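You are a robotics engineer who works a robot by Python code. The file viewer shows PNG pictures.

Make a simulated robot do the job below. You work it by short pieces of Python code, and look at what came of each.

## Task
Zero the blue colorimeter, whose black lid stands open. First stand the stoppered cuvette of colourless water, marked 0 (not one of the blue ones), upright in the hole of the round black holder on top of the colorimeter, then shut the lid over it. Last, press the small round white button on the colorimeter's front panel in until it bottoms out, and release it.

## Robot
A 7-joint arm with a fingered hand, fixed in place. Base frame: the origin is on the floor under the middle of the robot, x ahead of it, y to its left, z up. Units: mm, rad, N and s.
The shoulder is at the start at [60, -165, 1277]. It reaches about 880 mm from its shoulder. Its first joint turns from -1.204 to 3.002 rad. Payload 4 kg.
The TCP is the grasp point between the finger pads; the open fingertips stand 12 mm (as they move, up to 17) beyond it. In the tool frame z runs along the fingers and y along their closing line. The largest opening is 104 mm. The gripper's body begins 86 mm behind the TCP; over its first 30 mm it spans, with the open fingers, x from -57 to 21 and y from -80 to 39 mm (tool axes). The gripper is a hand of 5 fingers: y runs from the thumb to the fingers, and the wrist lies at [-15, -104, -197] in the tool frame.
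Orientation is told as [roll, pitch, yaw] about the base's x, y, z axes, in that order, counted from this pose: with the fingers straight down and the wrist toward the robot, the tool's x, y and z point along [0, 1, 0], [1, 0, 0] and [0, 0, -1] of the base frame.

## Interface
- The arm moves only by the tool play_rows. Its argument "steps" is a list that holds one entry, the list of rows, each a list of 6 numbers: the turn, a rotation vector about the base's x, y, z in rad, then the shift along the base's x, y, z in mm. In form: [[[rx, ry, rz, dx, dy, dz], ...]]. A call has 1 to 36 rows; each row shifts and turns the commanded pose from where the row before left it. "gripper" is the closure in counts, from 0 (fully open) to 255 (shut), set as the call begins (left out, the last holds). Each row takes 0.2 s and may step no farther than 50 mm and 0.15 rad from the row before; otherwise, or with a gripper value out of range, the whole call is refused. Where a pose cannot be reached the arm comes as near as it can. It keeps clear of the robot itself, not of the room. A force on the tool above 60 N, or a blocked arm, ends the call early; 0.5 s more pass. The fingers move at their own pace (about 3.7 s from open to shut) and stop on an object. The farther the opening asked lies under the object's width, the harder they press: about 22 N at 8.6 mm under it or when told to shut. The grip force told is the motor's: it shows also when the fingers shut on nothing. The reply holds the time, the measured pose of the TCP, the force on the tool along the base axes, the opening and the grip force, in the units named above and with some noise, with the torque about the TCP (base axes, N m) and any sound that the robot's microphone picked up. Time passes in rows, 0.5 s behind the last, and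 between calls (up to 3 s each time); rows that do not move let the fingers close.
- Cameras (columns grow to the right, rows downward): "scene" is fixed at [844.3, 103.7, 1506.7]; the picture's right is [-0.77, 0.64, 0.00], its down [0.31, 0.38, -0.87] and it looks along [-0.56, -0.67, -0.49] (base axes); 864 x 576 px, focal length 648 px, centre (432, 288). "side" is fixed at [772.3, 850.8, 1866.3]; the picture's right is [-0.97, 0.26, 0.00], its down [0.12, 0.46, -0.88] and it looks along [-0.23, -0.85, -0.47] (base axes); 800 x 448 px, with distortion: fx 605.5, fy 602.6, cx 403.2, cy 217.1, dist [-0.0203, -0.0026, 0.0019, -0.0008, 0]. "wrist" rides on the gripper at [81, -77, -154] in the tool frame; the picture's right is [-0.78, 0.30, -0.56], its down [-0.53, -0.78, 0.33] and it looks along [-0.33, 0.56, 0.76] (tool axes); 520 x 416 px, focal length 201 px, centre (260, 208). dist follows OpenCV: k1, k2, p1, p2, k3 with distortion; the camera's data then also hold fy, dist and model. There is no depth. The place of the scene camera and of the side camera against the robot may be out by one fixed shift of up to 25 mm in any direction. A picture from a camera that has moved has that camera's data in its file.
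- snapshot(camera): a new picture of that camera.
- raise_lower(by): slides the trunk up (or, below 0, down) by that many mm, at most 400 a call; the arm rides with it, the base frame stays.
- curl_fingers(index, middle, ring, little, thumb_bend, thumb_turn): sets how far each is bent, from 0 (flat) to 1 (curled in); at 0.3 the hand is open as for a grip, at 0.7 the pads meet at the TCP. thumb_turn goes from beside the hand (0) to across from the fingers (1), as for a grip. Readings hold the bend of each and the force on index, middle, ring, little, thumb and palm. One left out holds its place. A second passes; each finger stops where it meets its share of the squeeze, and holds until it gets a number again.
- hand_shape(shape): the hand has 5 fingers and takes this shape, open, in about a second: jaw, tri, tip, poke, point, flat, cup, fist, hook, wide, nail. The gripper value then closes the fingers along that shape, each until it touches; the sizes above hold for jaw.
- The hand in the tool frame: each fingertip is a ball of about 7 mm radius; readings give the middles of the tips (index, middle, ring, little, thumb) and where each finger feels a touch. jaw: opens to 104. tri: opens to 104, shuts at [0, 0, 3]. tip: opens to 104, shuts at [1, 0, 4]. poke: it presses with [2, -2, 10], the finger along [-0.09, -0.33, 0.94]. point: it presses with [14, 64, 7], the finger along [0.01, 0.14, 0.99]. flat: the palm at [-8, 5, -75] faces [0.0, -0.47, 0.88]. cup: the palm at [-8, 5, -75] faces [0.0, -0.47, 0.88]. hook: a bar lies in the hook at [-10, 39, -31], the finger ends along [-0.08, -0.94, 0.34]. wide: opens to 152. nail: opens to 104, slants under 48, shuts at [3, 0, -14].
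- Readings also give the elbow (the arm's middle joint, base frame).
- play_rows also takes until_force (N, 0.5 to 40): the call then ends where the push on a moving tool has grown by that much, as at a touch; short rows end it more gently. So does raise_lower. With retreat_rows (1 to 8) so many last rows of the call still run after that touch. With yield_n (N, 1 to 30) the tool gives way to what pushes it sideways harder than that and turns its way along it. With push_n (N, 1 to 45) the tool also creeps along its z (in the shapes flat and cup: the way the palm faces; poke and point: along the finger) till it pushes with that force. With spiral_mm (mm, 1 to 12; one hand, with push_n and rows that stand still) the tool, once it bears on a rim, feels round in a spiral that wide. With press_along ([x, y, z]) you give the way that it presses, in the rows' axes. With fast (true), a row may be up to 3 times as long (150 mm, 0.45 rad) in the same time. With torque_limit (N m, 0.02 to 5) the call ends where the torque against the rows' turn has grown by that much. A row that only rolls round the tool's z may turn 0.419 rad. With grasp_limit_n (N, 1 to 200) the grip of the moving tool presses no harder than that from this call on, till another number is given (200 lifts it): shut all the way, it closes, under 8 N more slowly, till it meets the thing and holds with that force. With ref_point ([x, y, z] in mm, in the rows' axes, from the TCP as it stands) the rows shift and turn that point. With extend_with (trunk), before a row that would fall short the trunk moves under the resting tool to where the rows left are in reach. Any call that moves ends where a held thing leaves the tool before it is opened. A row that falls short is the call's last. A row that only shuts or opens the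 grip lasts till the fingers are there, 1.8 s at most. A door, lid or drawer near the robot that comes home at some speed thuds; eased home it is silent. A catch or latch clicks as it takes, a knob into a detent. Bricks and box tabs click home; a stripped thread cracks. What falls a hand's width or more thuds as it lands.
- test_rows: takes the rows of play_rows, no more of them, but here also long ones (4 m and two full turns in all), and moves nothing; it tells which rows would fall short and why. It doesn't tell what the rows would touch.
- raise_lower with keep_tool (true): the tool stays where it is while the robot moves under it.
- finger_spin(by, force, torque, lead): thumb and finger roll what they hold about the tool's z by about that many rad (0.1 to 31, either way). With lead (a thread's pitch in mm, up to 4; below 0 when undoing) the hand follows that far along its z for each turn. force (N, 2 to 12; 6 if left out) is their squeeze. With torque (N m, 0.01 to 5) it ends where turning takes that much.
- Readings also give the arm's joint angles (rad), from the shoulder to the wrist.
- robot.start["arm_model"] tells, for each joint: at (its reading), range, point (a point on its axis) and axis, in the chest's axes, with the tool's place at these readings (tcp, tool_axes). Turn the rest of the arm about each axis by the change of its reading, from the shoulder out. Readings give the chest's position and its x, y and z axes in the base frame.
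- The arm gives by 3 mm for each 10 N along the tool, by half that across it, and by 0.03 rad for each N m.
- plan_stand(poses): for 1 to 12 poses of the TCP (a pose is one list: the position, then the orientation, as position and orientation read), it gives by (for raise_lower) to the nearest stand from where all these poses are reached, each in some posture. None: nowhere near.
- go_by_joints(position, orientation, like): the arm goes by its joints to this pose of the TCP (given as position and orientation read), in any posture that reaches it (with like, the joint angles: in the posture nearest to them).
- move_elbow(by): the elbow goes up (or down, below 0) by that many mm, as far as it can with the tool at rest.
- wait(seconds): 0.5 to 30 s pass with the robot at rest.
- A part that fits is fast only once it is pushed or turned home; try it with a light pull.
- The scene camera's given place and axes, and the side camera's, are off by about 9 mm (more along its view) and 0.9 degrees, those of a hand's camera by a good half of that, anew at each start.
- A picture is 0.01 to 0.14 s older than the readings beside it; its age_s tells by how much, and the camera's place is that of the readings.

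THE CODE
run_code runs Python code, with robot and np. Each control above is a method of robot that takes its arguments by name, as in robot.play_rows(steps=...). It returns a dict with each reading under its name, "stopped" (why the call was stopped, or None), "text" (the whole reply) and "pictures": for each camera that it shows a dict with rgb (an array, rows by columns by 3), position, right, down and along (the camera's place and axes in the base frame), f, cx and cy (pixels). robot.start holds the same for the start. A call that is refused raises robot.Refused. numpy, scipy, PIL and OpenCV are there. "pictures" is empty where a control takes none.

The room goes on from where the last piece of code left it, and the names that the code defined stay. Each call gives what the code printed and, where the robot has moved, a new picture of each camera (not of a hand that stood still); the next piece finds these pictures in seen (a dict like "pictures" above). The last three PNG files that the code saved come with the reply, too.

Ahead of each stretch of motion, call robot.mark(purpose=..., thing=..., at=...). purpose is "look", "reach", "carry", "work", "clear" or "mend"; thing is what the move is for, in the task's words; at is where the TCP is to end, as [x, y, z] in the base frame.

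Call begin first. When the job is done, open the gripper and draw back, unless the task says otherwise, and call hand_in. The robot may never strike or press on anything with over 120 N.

Request:
begin()

```text
The code runs in /workdir/runs/start0.
time_s: 0.0
position: [440.2, -281.1, 1268.6]
orientation: [0.001, 0.0, 0.0]
force: [0.3, -0.2, -0.9]
wrist_torque: [-0.02, -0.05, -0.03]
opening: 103.7
grip_force: 0.2
shape: jaw
bend: [0.3, 0.3, 0.3, 0.3, 0.3, 0.97]
finger forces: [0.0, 0.0, 0.0, 0.0, 0.0, 0.0]
fingertips: [[6.0, 57.8, 2.7], [-10.7, 59.7, 4.4], [-28.2, 59.6, 0.0], [-43.8, 57.2, -19.2], [0.0, -59.0, 2.1]]
joint angles: [1.204, 1.173, -0.422, 2.126, -1.778, 1.888, -2.433]
elbow: [198.9, -473.6, 1242.1]
trunk travel left (down, up): [-772.0, 138.0]
chest position: [1.5, -4.1, 1276.9]
chest axes: [[1.0, 0.0, -0.0018], [0.0, 1.0, 0.0035], [0.0018, -0.0035, 1.0]]
at 0 s; pictures: scene, wrist, side
```

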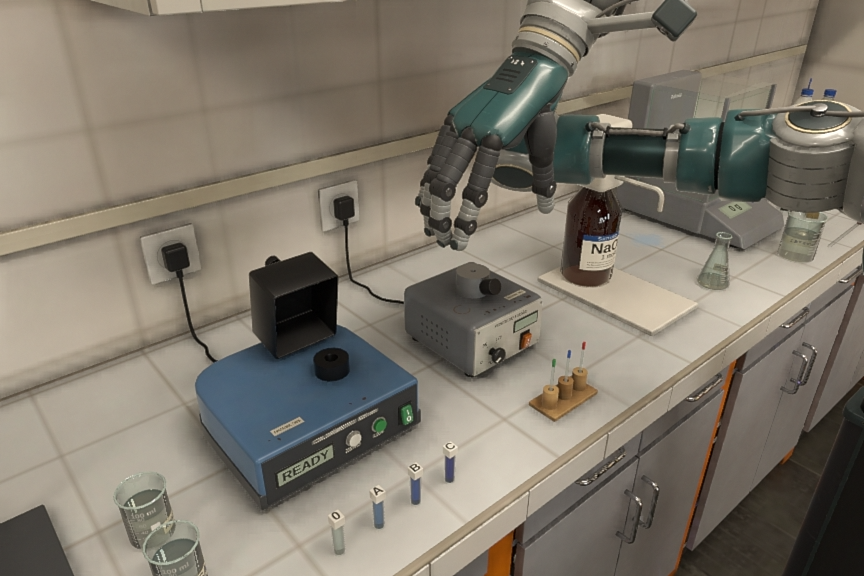

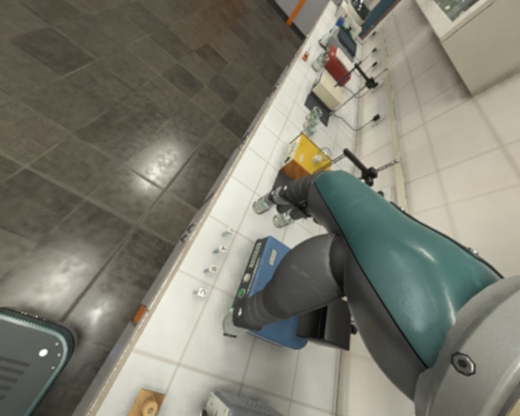

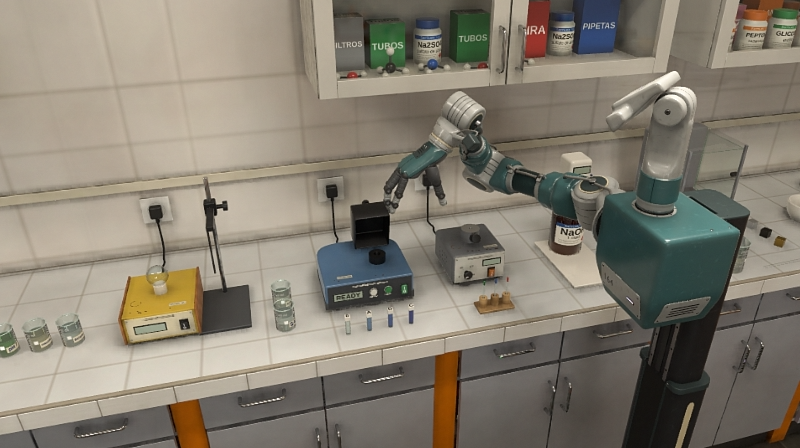

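```python
import json
s=robot.start
for k,v in s.items():
    if k!='pictures': print(k, v)
for c,p in s['pictures'].items():
    print(c,{k:(v if k!='rgb' else v.shape) for k,v in p.items()})
from PIL import Image
import cv2
def crop(p,box,sc,name):
    im=Image.fromarray(p['rgb'] if isinstance(p,dict) else p).crop(box)
    im=im.resize((im.width*sc,im.height*sc),Image.BICUBIC); im.save(name)
P=s['pictures']
crop(P['scene'],(180,230,480,570),4,'a.png')
crop(P['side'],(300,185,440,345),7,'b.png')
crop(P['wrist'],(180,210,360,370),6,'c.png')
```

```text
stopped None
text time_s: 0.0
position: [440.2, -281.1, 1268.6]
orientation: [0.001, 0.0, 0.0]
force: [0.3, -0.2, -0.9]
wrist_torque: [-0.02, -0.05, -0.03]
opening: 103.7
grip_force: 0.2
shape: jaw
bend: [0.3, 0.3, 0.3, 0.3, 0.3, 0.97]
finger forces: [0.0, 0.0, 0.0, 0.0, 0.0, 0.0]
fingertips: [[6.0, 57.8, 2.7], [-10.7, 59.7, 4.4], [-28.2, 59.6, 0.0], [-43.8, 57.2, -19.2], [0.0, -59.0, 2.1]]
joint angles: [1.204, 1.173, -0.422, 2.126, -1.778, 1.888, -2.433]
elbow: [198.9, -473.6, 1242.1]
trunk travel left (down, up): [-772.0, 138.0]
chest position: [1.5, -4.1, 1276.9]
chest axes: [[1.0, 0.0, -0.0018], [0.0, 1.0, 0.0035], [0.0018, -0.0035, 1.0]]
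time_s 0.0
position [440.2, -281.1, 1268.6]
orientation [0.001, 0.0, 0.0]
force [0.3, -0.2, -0.9]
wrist_torque [-0.02, -0.05, -0.03]
opening 103.7
grip_force 0.2
shape jaw
bend [0.3, 0.3, 0.3, 0.3, 0.3, 0.97]
finger forces [0.0, 0.0, 0.0, 0.0, 0.0, 0.0]
fingertips [[6.0, 57.8, 2.7], [-10.7, 59.7, 4.4], [-28.2, 59.6, 0.0], [-43.8, 57.2, -19.2], [0.0, -59.0, 2.1]]
joint angles [1.204, 1.173, -0.422, 2.126, -1.778, 1.888, -2.433]
elbow [198.9, -473.6, 1242.1]
trunk travel left (down, up) [-772.0, 138.0]
chest position [1.5, -4.1, 1276.9]
chest axes [[1.0, 0.0, -0.0018], [0.0, 1.0, 0.0035], [0.0018, -0.0035, 1.0]]
arm_model {'at': [1.20428, 1.17269, -0.4222, 2.12546, -1.77849, 1.88827, -2.43264], 'range': [[-1.15192, 2.96706], [-0.40143, 2.56563], [-2.56563, 2.56563], [0.03491, 2.51327], [-2.86234, 2.86234], [-2.00713, 2.00713], [-3.00197, 3.00197]], 'point': [[57.8, -90.5, 0.3], [57.8, -160.5, 0.6], [94.7, -254.6, -13.2], [194.5, -470.8, -31.0], [247.3, -421.0, 43.9], [331.2, -285.5, 192.0], [364.5, -285.8, 148.2]], 'axis': [[0.0, -1.0, 0.0035], [-0.3568, -0.0033, -0.9342], [0.3622, -0.9223, -0.1351], [-0.6393, -0.3513, 0.684], [0.3859, 0.6229, 0.6805], [-0.5191, 0.7564, -0.398], [0.6041, -0.0048, -0.7969]], 'slides': [False, False, False, False, False, False, False], 'tcp': [436.3, -271.7, -5.0], 'tool_axes': [[-0.0004, 1.0, -0.0063], [1.0, 0.0004, 0.0029], [0.0029, -0.0063, -1.0]]}
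scene {'position': array([ 844.3,  103.7, 1506.7]), 'right': array([-0.7696,  0.6386,  0.    ]), 'down': array([ 0.3126,  0.3767, -0.872 ]), 'along': array([-0.5568, -0.6711, -0.4895]), 'f': 648.3, 'cx': 432.0, 'cy': 288.0, 'age_s': 0.11, 'rgb': (576, 864, 3)}
wrist {'position': array([ 364.4, -199.7, 1421.8]), 'right': array([ 0.2956, -0.7768,  0.5561]), 'down': array([-0.778 , -0.5335, -0.3317]), 'along': array([ 0.5543, -0.3346, -0.762 ]), 'f': 200.7, 'cx': 260.0, 'cy': 208.0, 'age_s': 0.106, 'rgb': (416, 520, 3)}
side {'position': array([ 772.3,  850.8, 1866.3]), 'right': array([-0.9655,  0.2604,  0.    ]), 'down': array([ 0.1229,  0.4555, -0.8817]), 'along': array([-0.2296, -0.8513, -0.4718]), 'f': 605.5, 'cx': 403.2, 'cy': 217.1, 'fy': 602.6, 'dist': array([-0.0203, -0.0026,  0.0019, -0.0008,  0.    ]), 'model': 'radial', 'age_s': 0.118, 'rgb': (448, 800, 3)}
at 0 s; pictures: a.png, b.png, c.png
```

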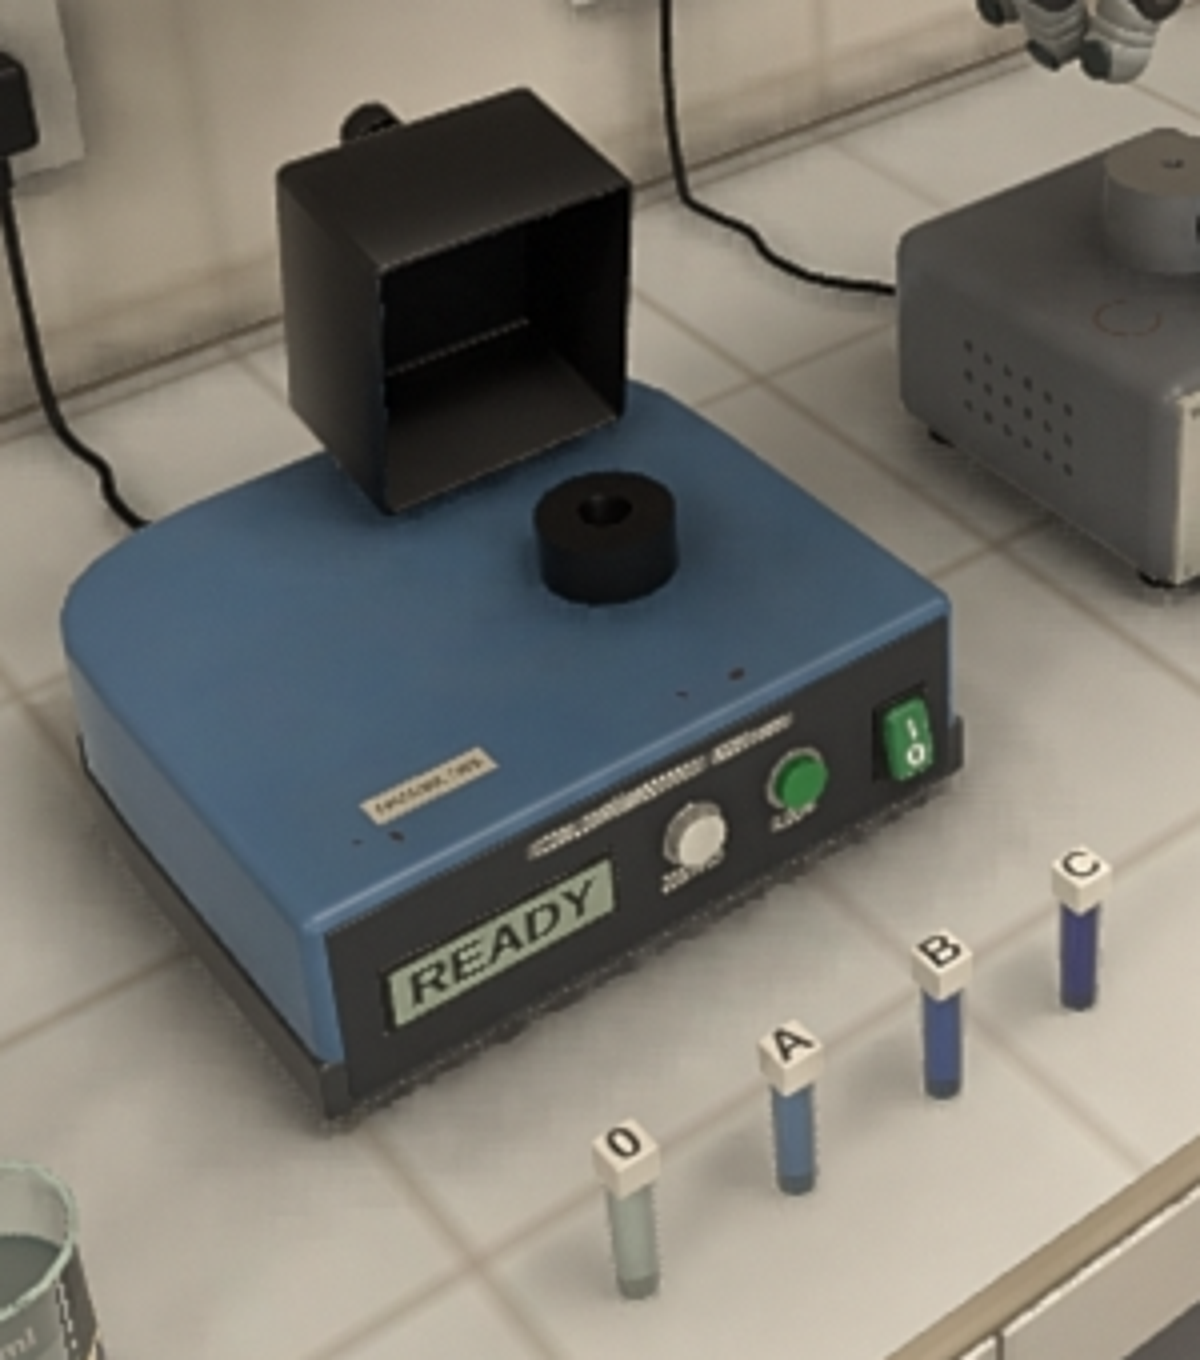

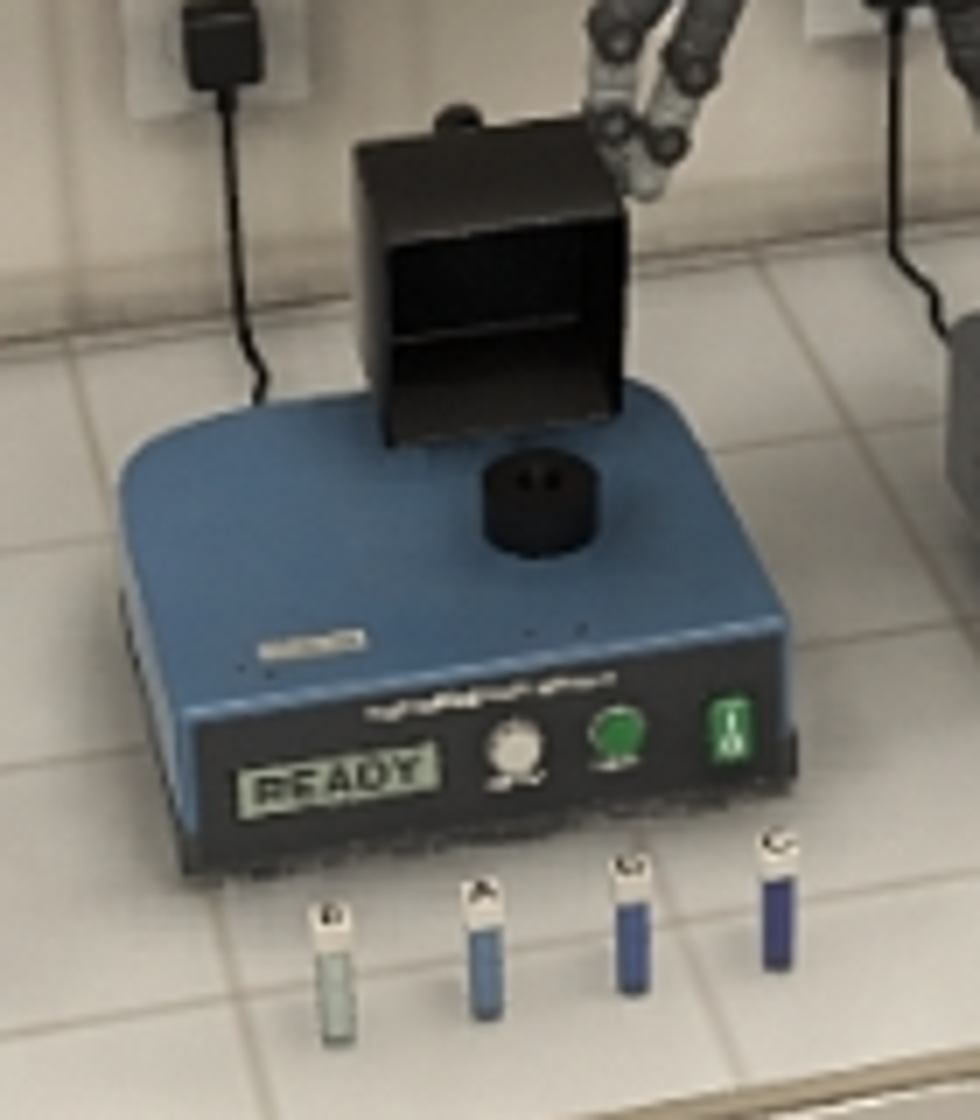

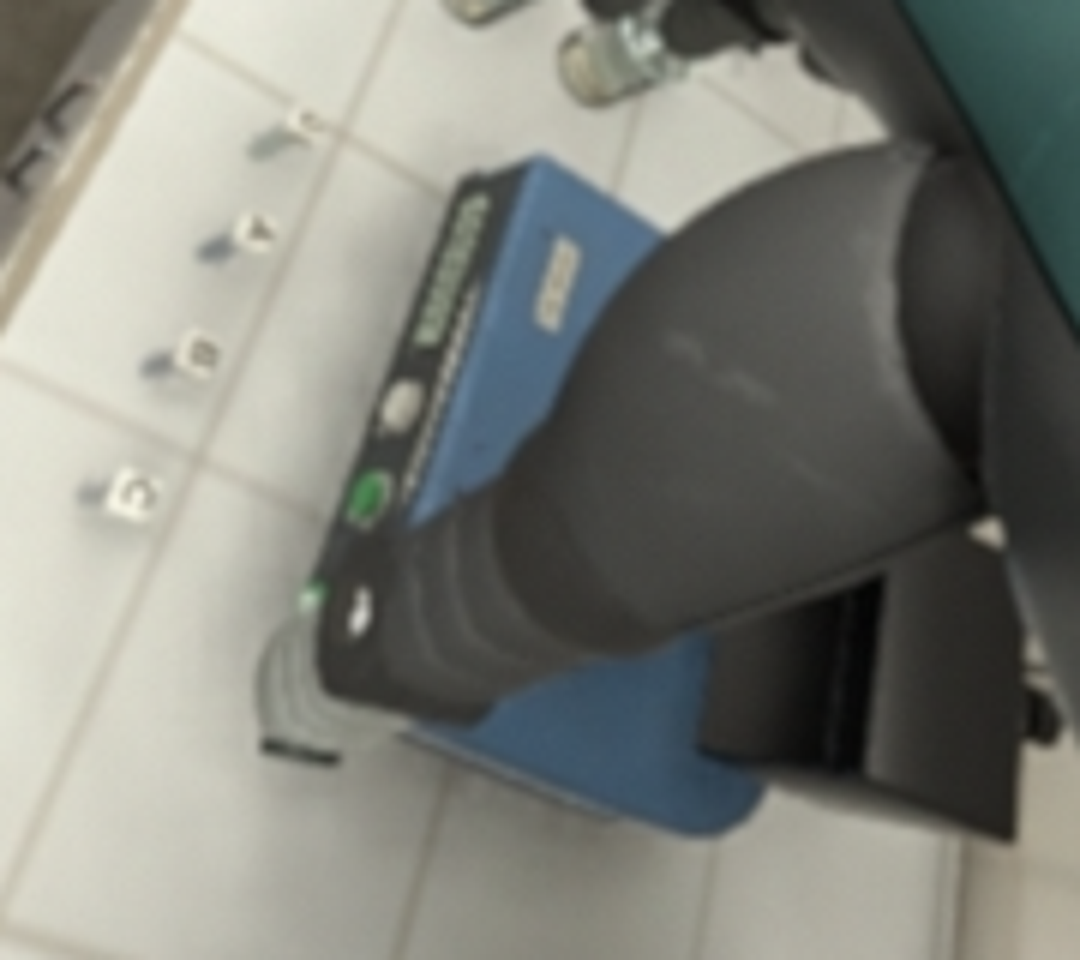

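```python
def avg(cam,n=6):
    ims=[];
    for i in range(n):
        r=robot.snapshot(camera=cam); p=r['pictures'][cam]; ims.append(p['rgb'].astype(float))
    q=dict(p); q['rgb']=np.clip(np.mean(ims,0),0,255).astype(np.uint8); q['f32']=np.mean(ims,0); return q
A0={c:avg(c,8) for c in ['scene','side','wrist']}
def ray(p,uv):
    fy=p.get('fy',p['f'])
    K=np.array([[p['f'],0,p['cx']],[0,fy,p['cy']],[0,0,1.]])
    if 'dist' in p:
        xy=cv2.undistortPoints(np.array([[uv]],float),K,np.array(p['dist']))[0,0]
    else: xy=np.array([(uv[0]-p['cx'])/p['f'],(uv[1]-p['cy'])/fy])
    d=np.array(p['right'])*xy[0]+np.array(p['down'])*xy[1]+np.array(p['along'])
    return np.array(p['position'],float),d/np.linalg.norm(d)
def proj(p,X):
    X=np.array(X,float)-p['position']
    x=X@p['right'];y=X@p['down'];z=X@p['along']
    x=x/z;y=y/z
    if 'dist' in p:
        k1,k2,p1,p2,k3=p['dist'];r2=x*x+y*y;f=1+k1*r2+k2*r2*r2
        x,y=x*f+2*p1*x*y+p2*(r2+2*x*x),y*f+p1*(r2+2*y*y)+2*p2*x*y
    return np.stack([p['f']*x+p['cx'],p.get('fy',p['f'])*y+p['cy']],-1)
def tri(obs):
    M=np.zeros((3,3));b=np.zeros(3);R=[ray(p,uv) for p,uv in obs]
    for o,d in R:
        Q=np.eye(3)-np.outer(d,d);M+=Q;b+=Q@o
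    X=np.linalg.solve(M,b)
    return X.round(1),[round(float(np.linalg.norm(np.cross(X-o,d))),1) for o,d in R]
def onz(p,uv,z):
    o,d=ray(p,uv);return o+d*(z-o[2])/d[2]
def gcrop(p,box,sc,name,gamma=1.0,step=10,marks=None):
    from PIL import ImageDraw
    a=p['rgb'] if isinstance(p,dict) else p
    if isinstance(p,dict) and 'f32' in p: a=p['f32']
    a=(255*(np.array(a,float)/255)**gamma).astype(np.uint8)
    im=Image.fromarray(a).crop(box);im=im.resize((im.width*sc,im.height*sc),Image.BICUBIC)
    d=ImageDraw.Draw(im)
    for x in range((box[0]//step+1)*step,box[2],step):
        X=(x-box[0])*sc; d.line([(X,0),(X,8)],fill=(255,0,0)); d.text((X+2,8),str(x),fill=(255,0,0))
    for y in range((box[1]//step+1)*step,box[3],step):
        Y=(y-box[1])*sc; d.line([(0,Y),(8,Y)],fill=(255,0,0)); d.text((10,Y-5),str(y),fill=(255,0,0))
    if marks is not None:
        for m in marks:
            X=(m[0]-box[0])*sc;Y=(m[1]-box[1])*sc
            d.line([(X-5,Y),(X+5,Y)],fill=(255,0,255));d.line([(X,Y-5),(X,Y+5)],fill=(255,0,255))
    im.save(name)
sc=lambda x,y:(180+x/4,230+y/4)
sd=lambda x,y:(300+x/7,185+y/7)
wr=lambda x,y:(180+x/6,210+y/6)
S,D,W=A0['scene'],A0['side'],A0['wrist']
pts={'0top':[sc(624,1142),sd(331,914),wr(310,126)],
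'Atop':[sc(791,1043),sd(482,890),wr(257,232)],
'Btop':[sc(942,950),sd(631,864),wr(200,356)],
'Ctop':[sc(1082,865),sd(777,841),wr(137,494)],
'white':[sc(701,842),sd(516,750),wr(398,405)],
'green':[sc(803,781),sd(619,735),wr(366,496)],
'label':[sc(428,787),sd(311,644),wr(557,285)],
'cornerL':[sc(312,922),sd(187,714),wr(540,160)],
'hole':[sc(605,510),sd(540,477)],
'0bot':[sc(638,1287),sd(338,1040),wr(262,148)],
'Cbot':[sc(1078,1000),sd(778,963),wr(92,493)],
'lidTL':[sc(383,270),sd(390,246)],
'lidTR':[sc(630,185),sd(625,212),wr(868,778)],
'lidBL':[sc(390,513),sd(390,447)],
'lidBR':[sc(622,415),sd(620,412),wr(700,750)],
'lidbackL':[sc(279,170),sd(356,146)],
'lidbackR':[sc(524,87),sd(585,116),wr(1013,840)],
'knob':[sc(370,125),sd(458,122),wr(1042,715)],
'cornerR':[sc(945,600),sd(785,620)],
}
for k,v in pts.items():
    print(k,tri(list(zip([S,D],v))), tri(list(zip([S,D,W],v))) if len(v)>2 else '')
gcrop(S,(235,240,365,390),8,'a.png',0.55)
gcrop(S,(315,420,475,565),7,'b.png',1)
gcrop(S,(400,90,580,260),6,'c.png',0.8)
```

```text
0top (array([ 594.6, -363.5,  926.9]), [7.0, 7.0]) (array([ 597.5, -357.4,  933.9]), [6.8, 7.5, 2.1])
Atop (array([ 538.5, -362.2,  928. ]), [6.0, 6.0]) (array([ 541.7, -355.6,  934.7]), [5.9, 6.6, 1.2])
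Btop (array([ 482.5, -362.1,  929.1]), [5.5, 5.5]) (array([ 485.5, -355.8,  934.8]), [5.4, 6.0, 0.8])
Ctop (array([ 426.8, -361.2,  930.1]), [4.6, 4.6]) (array([ 429.8, -355.6,  935.1]), [4.5, 5.1, 0.9])
white (array([ 502.5, -466.1,  911.8]), [6.0, 6.0]) (array([ 507.6, -454.5,  922.1]), [5.9, 6.9, 1.4])
green (array([ 460.2, -468. ,  911.3]), [4.4, 4.4]) (array([ 466.6, -454.4,  922.9]), [4.6, 5.9, 1.5])
label (array([ 571.8, -519. ,  938.9]), [6.0, 6.0]) (array([ 579.9, -493.8,  959.4]), [6.5, 8.0, 2.4])
cornerL (array([ 625.6, -493.5,  932.5]), [6.6, 6.6]) (array([ 633.3, -465.3,  956.8]), [7.0, 8.9, 3.1])
hole (array([ 462.8, -584.9,  960.8]), [3.6, 3.6]) 
0bot (array([ 596.4, -358.8,  873.1]), [8.0, 8.0]) (array([ 599.1, -355.6,  878.6]), [7.8, 8.7, 3.9])
Cbot (array([ 427.1, -360.8,  873.1]), [5.8, 5.8]) (array([ 430.4, -355.1,  878.8]), [5.7, 6.4, 0.9])
lidTL (array([ 508.1, -647.5, 1045.9]), [0.3, 0.3]) 
lidTR (array([ 412.7, -635.4, 1053.5]), [0.7, 0.7]) (array([ 423.3, -612.4, 1067.3]), [2.6, 5.0, 2.7])
lidBL (array([ 509.6, -666. ,  935.7]), [3.1, 3.1]) 
lidBR (array([ 411.1, -658.3,  942.3]), [2.9, 2.9]) (array([ 423.2, -630.8,  960.9]), [4.0, 6.3, 2.6])
lidbackL (array([ 506. , -732. , 1050.3]), [0.7, 0.7]) 
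lidbackR (array([ 410.9, -712.5, 1062. ]), [1.2, 1.2]) (array([ 423.4, -682.5, 1078.1]), [3.2, 5.6, 2.6])
knob (array([ 457.4, -754.3, 1044.6]), [0.8, 0.8]) (array([ 473.1, -709.9, 1068.6]), [4.1, 6.9, 3.1])
cornerR (array([ 389.5, -478.9,  946.6]), [3.5, 3.5])
at 0 s; pictures: a.png, b.png, c.png
```

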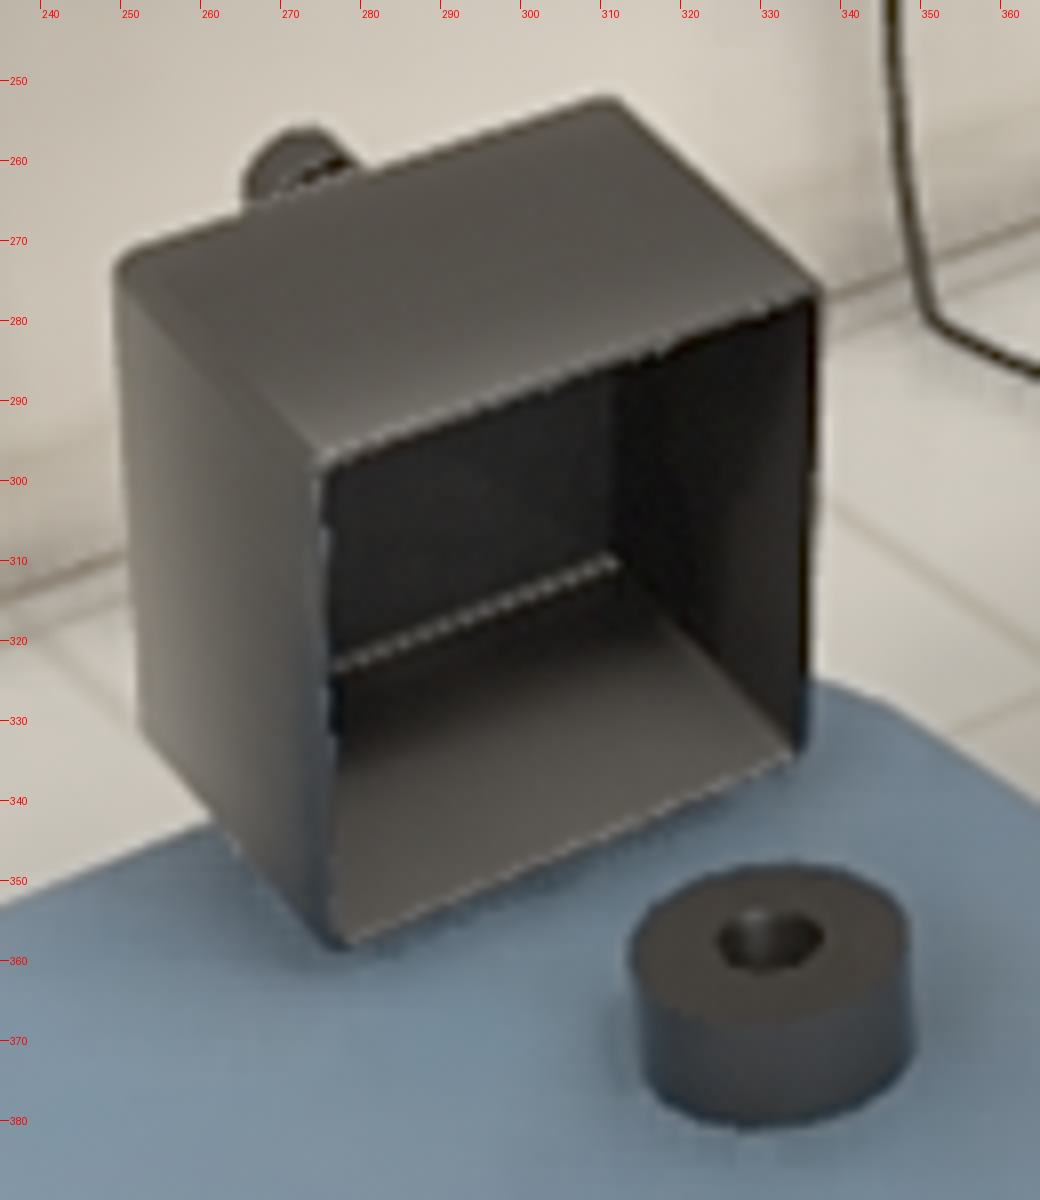

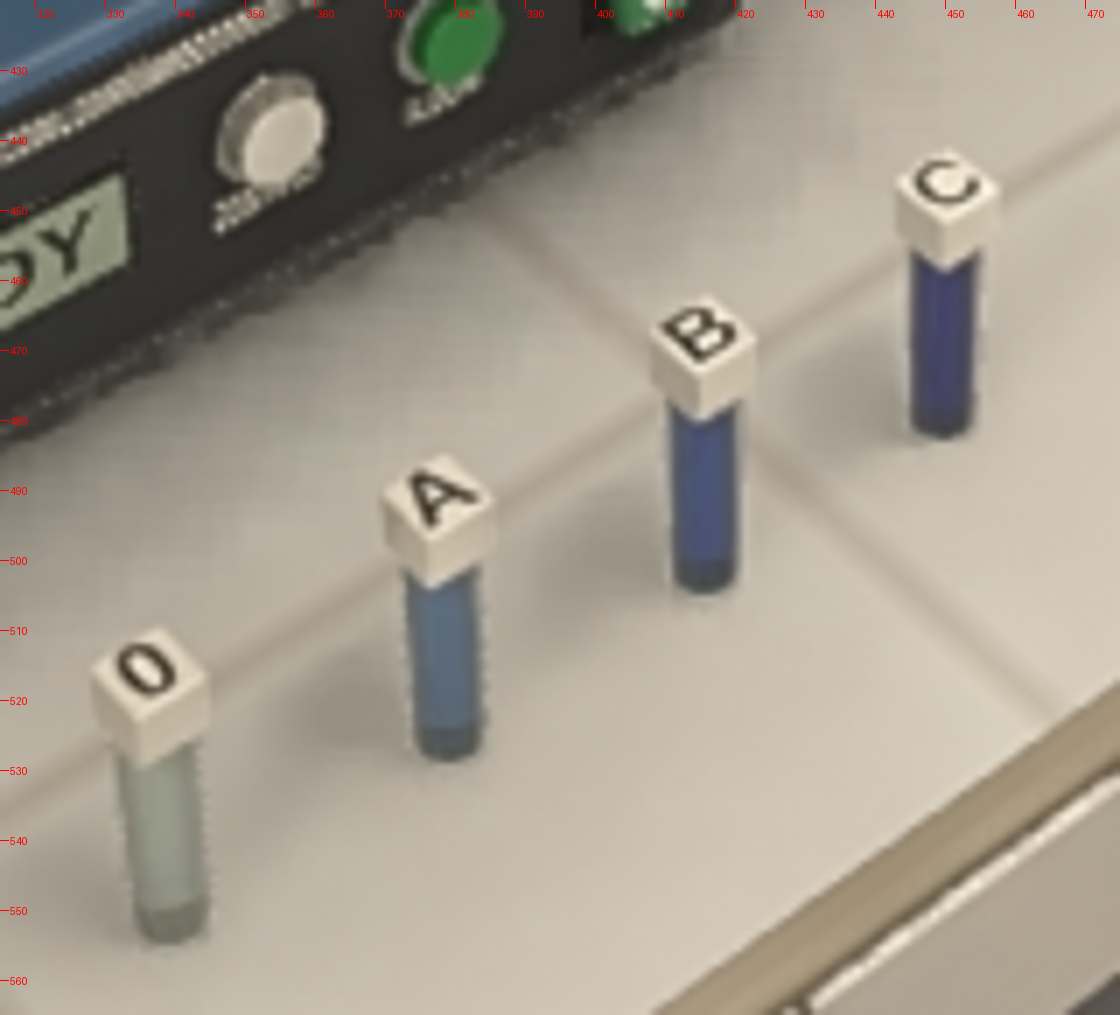

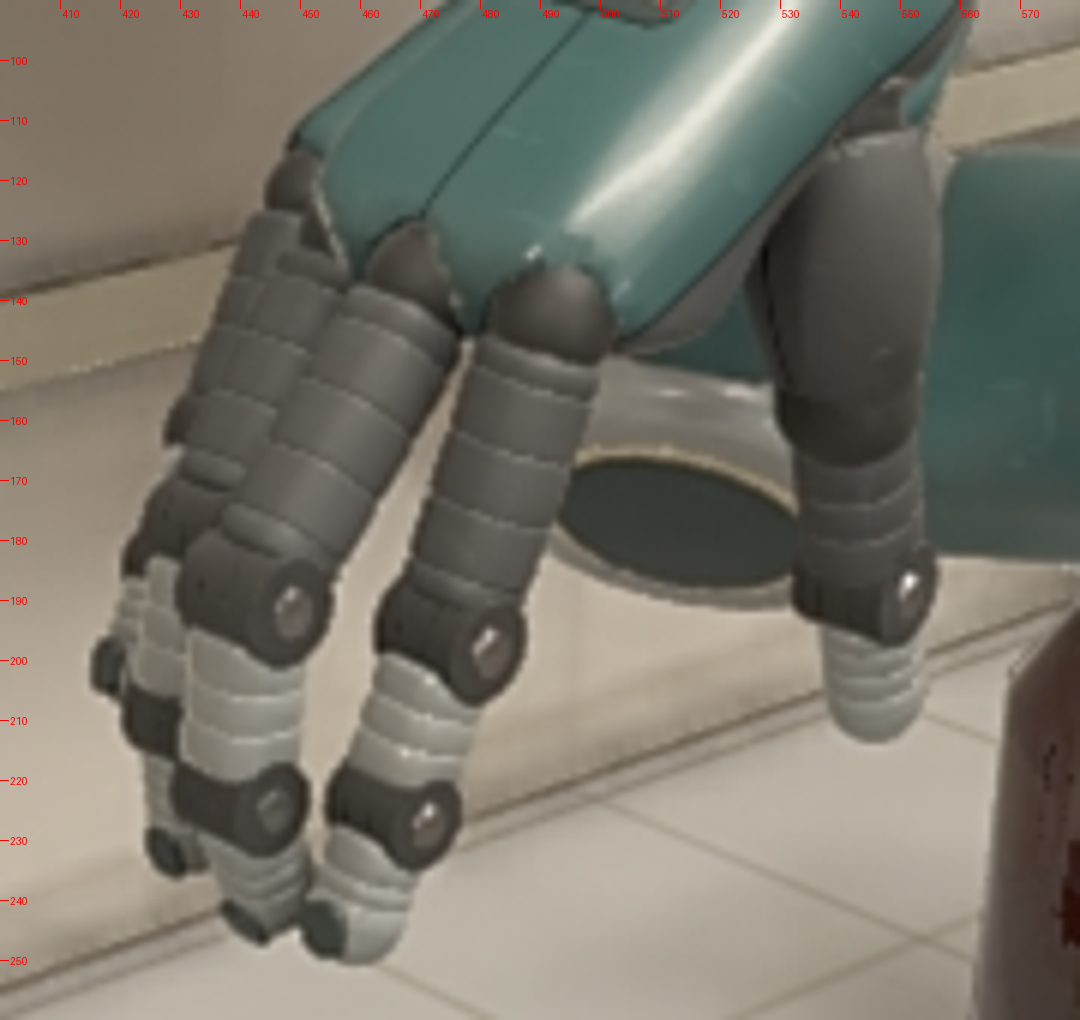

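```python
from scipy.spatial.transform import Rotation as Rot
R0=np.array([[0,1,0],[1,0,0],[0,0,-1.]]).T
def Rtool(o): return Rot.from_euler('xyz',o).as_matrix()@R0
def Rori(R): return Rot.from_matrix(R@R0.T).as_euler('xyz')
def tips(r): return np.array(r['position'])+np.array(r['fingertips'])@Rtool(r['orientation']).T
T0=tips(s);print(T0)
for p in (S,D,W): print(proj(p,T0).round(1))
gcrop(S,(400,170,580,270),6,'a.png',0.8,marks=proj(S,T0))
gcrop(D,(370,150,460,230),12,'b.png',0.8,marks=proj(D,T0))
gcrop(W,(200,160,340,350),6,'c.png',0.8,marks=proj(W,T0))
```

```text
[[ 498.         -275.097303   1265.90600135]
 [ 499.9        -291.79559465 1264.1893022 ]
 [ 499.8        -309.2999859  1268.5718    ]
 [ 497.4        -324.9191781  1287.75619041]
 [ 381.2        -281.0979     1266.50000105]]
[[460.2 241. ]
 [446.1 237.1]
 [433.5 226.4]
 [424.6 200.9]
 [545.2 205.9]]
[[390.  209.2]
 [387.4 206.6]
 [385.5 201.3]
 [384.8 190.4]
 [440.7 201.4]]
[[270.5 197. ]
 [281.3 204.4]
 [295.1 211.5]
 [317.2 215.2]
 [236.5 314.1]]
at 0 s; pictures: a.png, b.png, c.png
```

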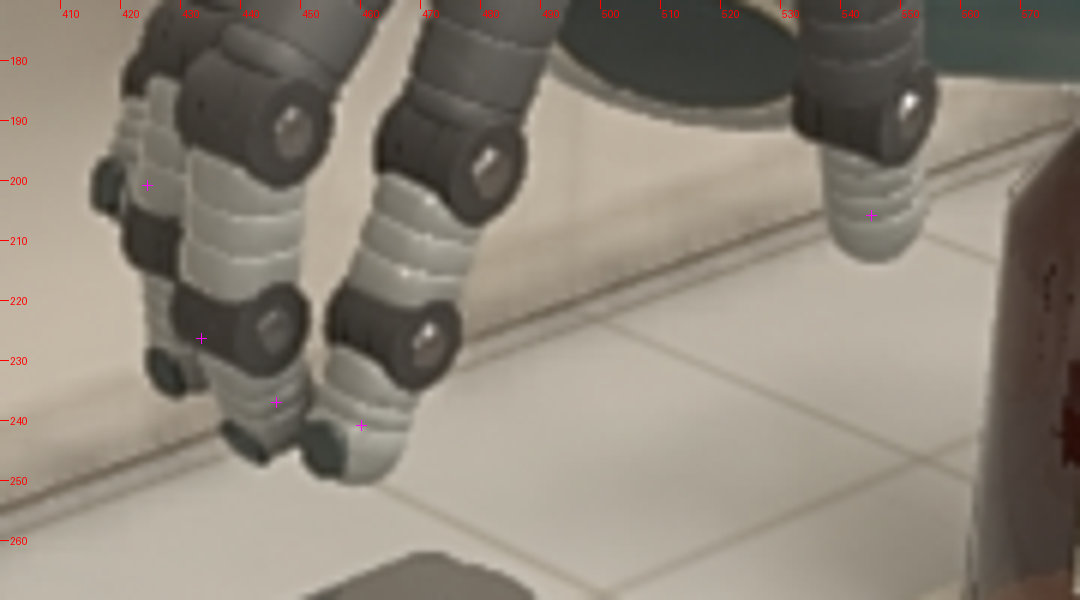

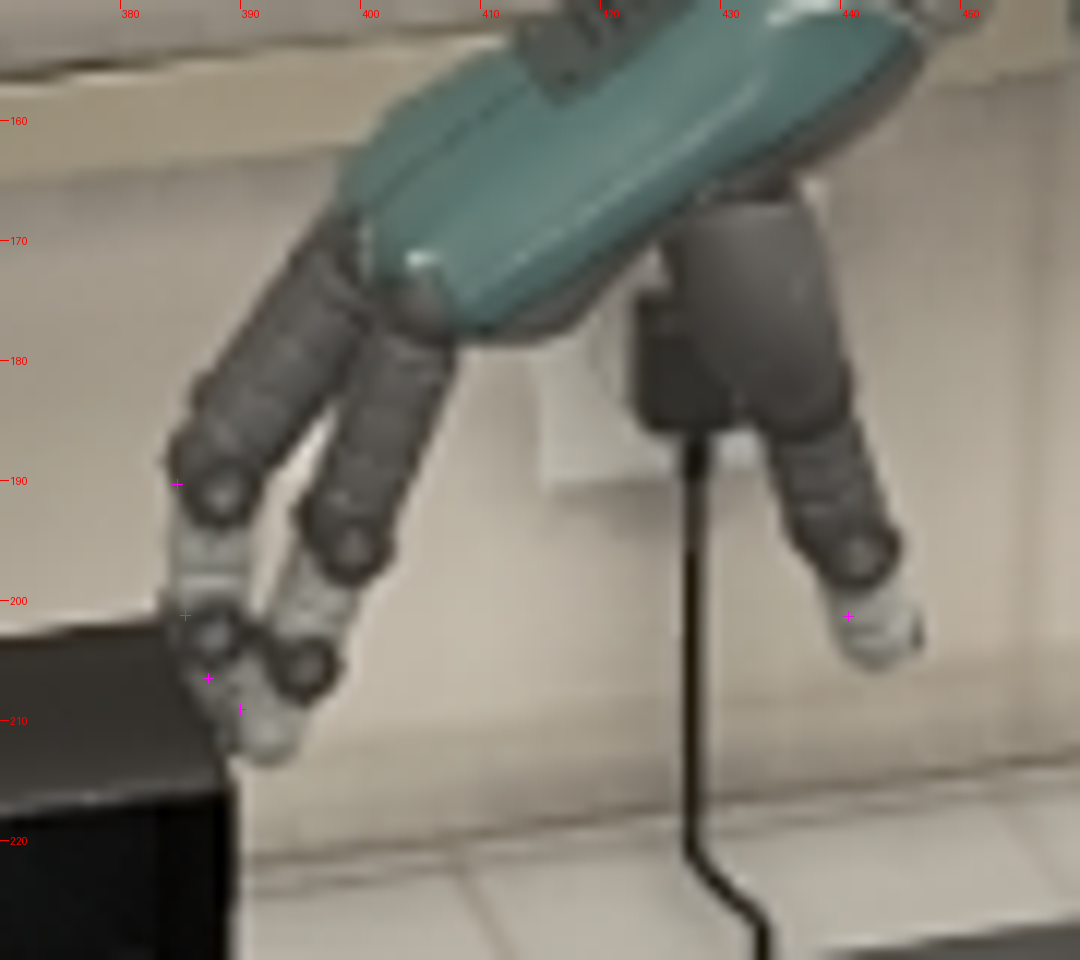

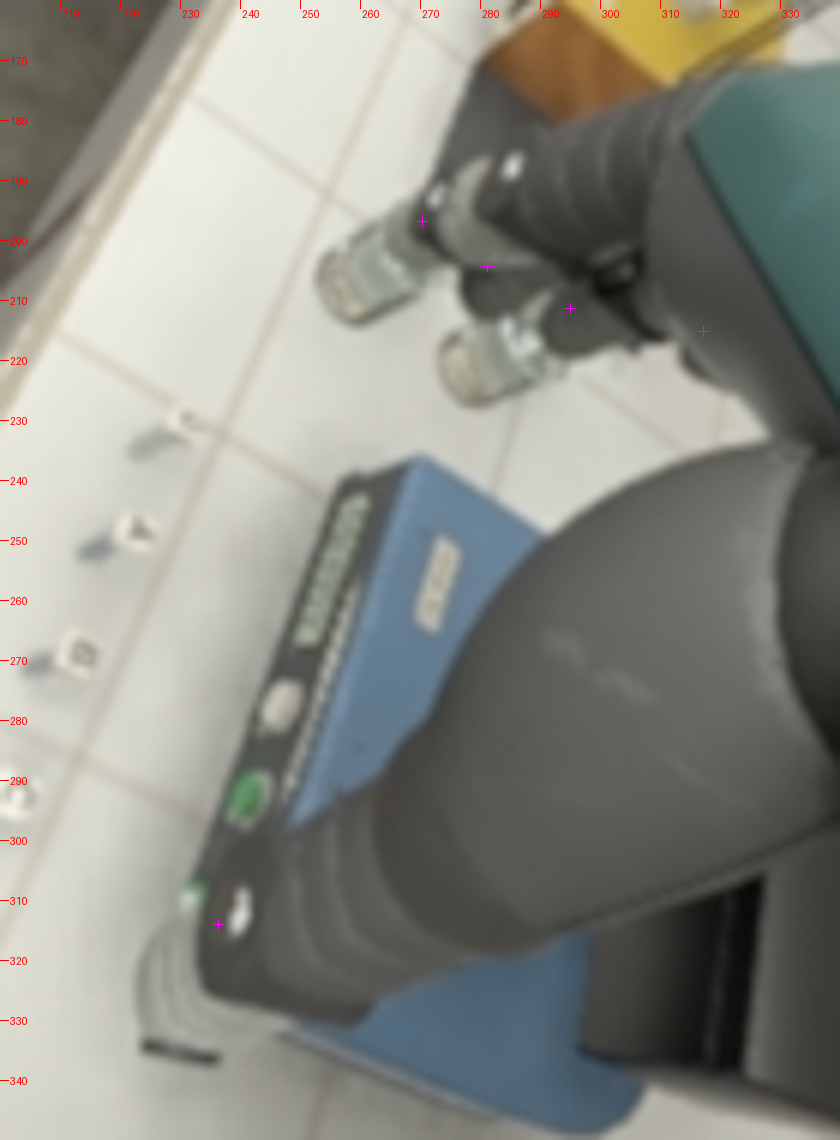

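```python
def rect(p,z,xr=(-200,1300),yr=(-900,-200),res=1.25,name=None,gam=1):
    xs=np.arange(xr[0],xr[1],res);ys=np.arange(yr[1],yr[0],-res)
    X,Y=np.meshgrid(xs,ys);Pt=np.stack([X,Y,np.full_like(X,z)],-1)
    uv=proj(p,Pt)-0.5
    im=cv2.remap(p['rgb'],uv[...,0].astype(np.float32),uv[...,1].astype(np.float32),cv2.INTER_CUBIC)
    im=(255*(im/255.)**gam).astype(np.uint8)
    for x in range(int(np.ceil(xr[0]/100)*100),xr[1],100):
        cv2.putText(im,str(x),(int((x-xr[0])/res),12),0,0.4,(255,0,0));cv2.line(im,(int((x-xr[0])/res),0),(int((x-xr[0])/res),20),(255,0,0))
    for y in range(int(np.ceil(yr[0]/100)*100),yr[1],100):
        cv2.putText(im,str(y),(0,int((yr[1]-y)/res)),0,0.4,(255,0,0));cv2.line(im,(0,int((yr[1]-y)/res)),(20,int((yr[1]-y)/res)),(255,0,0))
    if name: Image.fromarray(im).save(name)
    return im
rect(S,878,name='a.png');rect(D,878,name='b.png');rect(W,878,name='c.png');
```

```text
at 0 s; pictures: a.png, b.png, c.png
```

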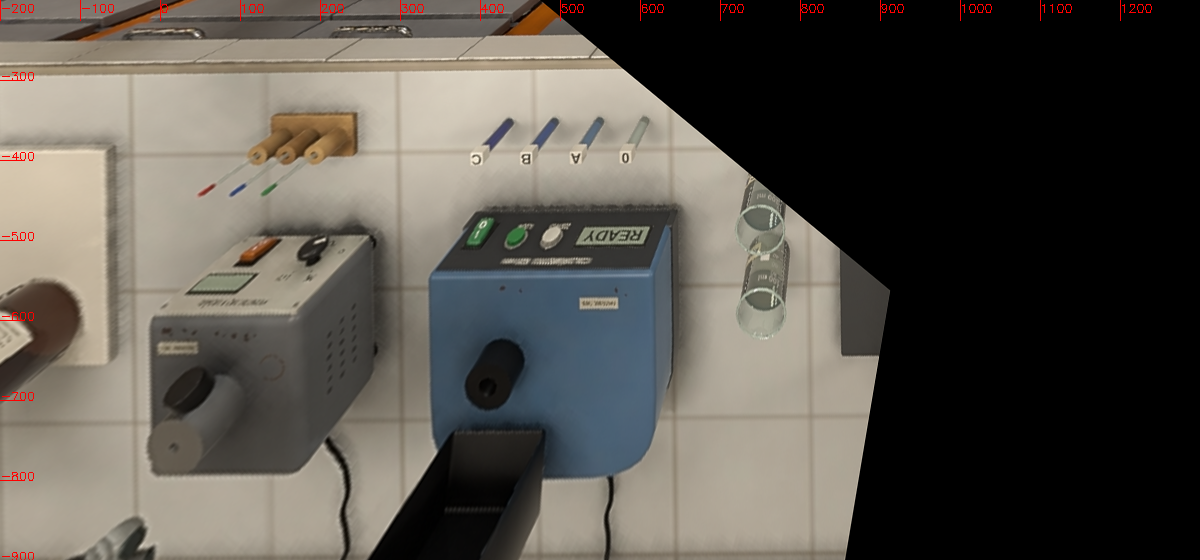

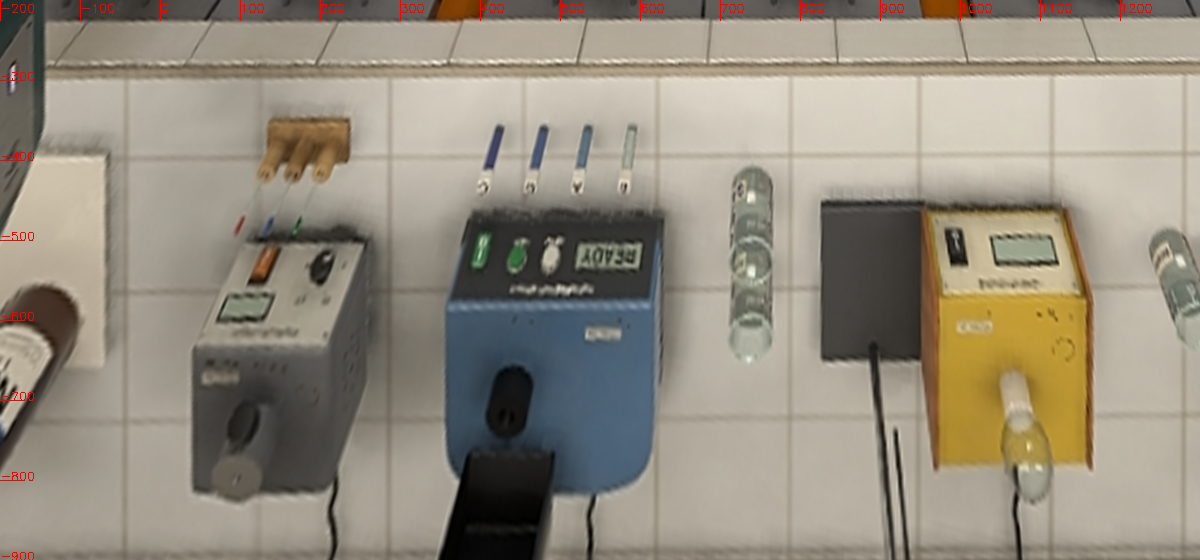

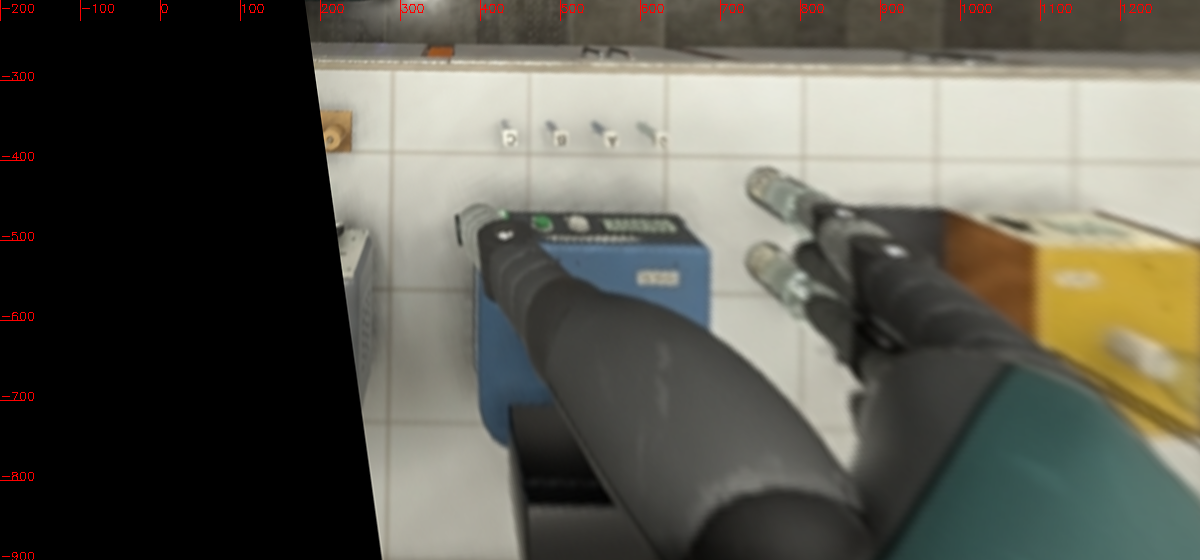

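```python
from scipy.optimize import least_squares
from scipy.ndimage import gaussian_filter1d, map_coordinates
def samp(p,Pt):
    uv=proj(p,Pt)-0.5
    g=(p['f32'] if 'f32' in p else p['rgb'].astype(float))[...,1:].mean(-1)
    return map_coordinates(g,[uv[...,1],uv[...,0]],order=1,cval=np.nan)
def cross(p,x,y,z=878,L=22):
    for it in range(2):
        t=np.arange(-14,14.01,.25);u=np.concatenate([np.arange(-L,-5,1.),np.arange(6,L+1,1.)])
        T,U=np.meshgrid(t,u)
        out=[]
        for ax in (0,1):
            Pt=np.stack([x+(T if ax==0 else U),y+(U if ax==0 else T),np.full_like(T,z)],-1)
            pr=np.nanmean(samp(p,Pt),0)
            d2=gaussian_filter1d(pr,10,order=2,mode='nearest'); d2[:12]=-9;d2[-12:]=-9
            out.append(t[np.argmax(d2)])
        x+=out[0];y+=out[1]
    return x,y,proj(p,[x,y,z])
px=lambda u,v:(-200+u*1.25,-200-v*1.25)
G={'scene':{(0,0):(132,156),(2,0):(399,153),(4,0):(670,150),(0,1):(134,290),(2,1):(401,287),(0,2):(136,424),(2,2):(403,421),(4,2):(675,418),(5,2):(812,416),(5,1):(809,284)},
'side':{(0,0):(128,158),(2,0):(391,157),(4,0):(657,156),(5,0):(789,155),(6,0):(921,154),(7,0):(1053,153),(8,0):(1185,153),(0,1):(127,291),(2,1):(391,289),(5,1):(790,287),(0,2):(125,421),(2,2):(390,419),(5,2):(790,417)},
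'wrist':{(2,0):(392,151),(3,0):(529,153),(5,0):(803,157),(6,0):(938,159),(7,0):(1076,162),(2,1):(390,289),(2,2):(388,423),(4,0):(666,155)}}
GO=[]
for c,g in G.items():
    for ij,uv in g.items():
        x,y,q=cross(A0[c],*px(*uv)); GO.append((c,A0[c],ij,q)); print(c,ij,round(x,1),round(y,1),q.round(1))
gcrop(D,(335,195,400,270),14,'a.png',0.55,step=5)
gcrop(D,(315,265,420,340),11,'b.png',1,step=5)
gcrop(W,(185,220,285,305),11,'c.png',1.3,step=5)
```

```text
scene (0, 0) -36.0 -393.5 [638.2 337.1]
scene (2, 0) 297.8 -390.0 [504.4 419.5]
scene (4, 0) 638.0 -386.2 [299.  546.1]
scene (0, 1) -33.8 -563.8 [562.  299.6]
scene (2, 1) 300.0 -560.2 [428.9 366.5]
scene (0, 2) -31.8 -728.0 [500.5 269.4]
scene (2, 2) 301.8 -725.0 [369.9 324.9]
scene (4, 2) 642.2 -721.8 [184.7 403.9]
scene (5, 2) 813.0 -720.0 [ 61.4 456.5]
scene (5, 1) 810.8 -555.0 [ 98.9 532.3]
side (0, 0) -43.0 -397.8 [565.9 288.2]
side (2, 0) 286.8 -396.0 [456.4 306.7]
side (4, 0) 621.0 -394.8 [334.1 327.3]
side (5, 0) 787.8 -393.8 [268.4 338.4]
side (6, 0) 948.2 -393.0 [202.1 349.5]
side (7, 0) 1114.2 -392.5 [130.3 361.5]
side (8, 0) 1280.0 -391.5 [ 55.2 374. ]
side (0, 1) -43.5 -565.5 [539.4 257.9]
side (2, 1) 286.0 -563.2 [437.6 273.8]
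side (5, 1) 787.2 -560.5 [264.3 300.5]
side (0, 2) -44.0 -727.0 [517.5 232.9]
side (2, 2) 285.8 -724.2 [422.  246.7]
side (5, 2) 786.8 -721.5 [260.9 269.7]
wrist (2, 0) 289.2 -389.8 [178.6 364.5]
wrist (3, 0) 460.2 -392.0 [212.9 286.6]
wrist (5, 0) 803.5 -396.8 [254.6 192.4]
wrist (6, 0) 969.8 -399.2 [267.8 162.8]
wrist (7, 0) 1142.0 -401.5 [278.5 138.3]
wrist (2, 1) 287.0 -561.2 [241.9 384.7]
wrist (2, 2) 284.8 -727.5 [290.8 400.3]
wrist (4, 0) 630.5 -394.5 [236.8 232.7]
at 0 s; pictures: a.png, b.png, c.png
```

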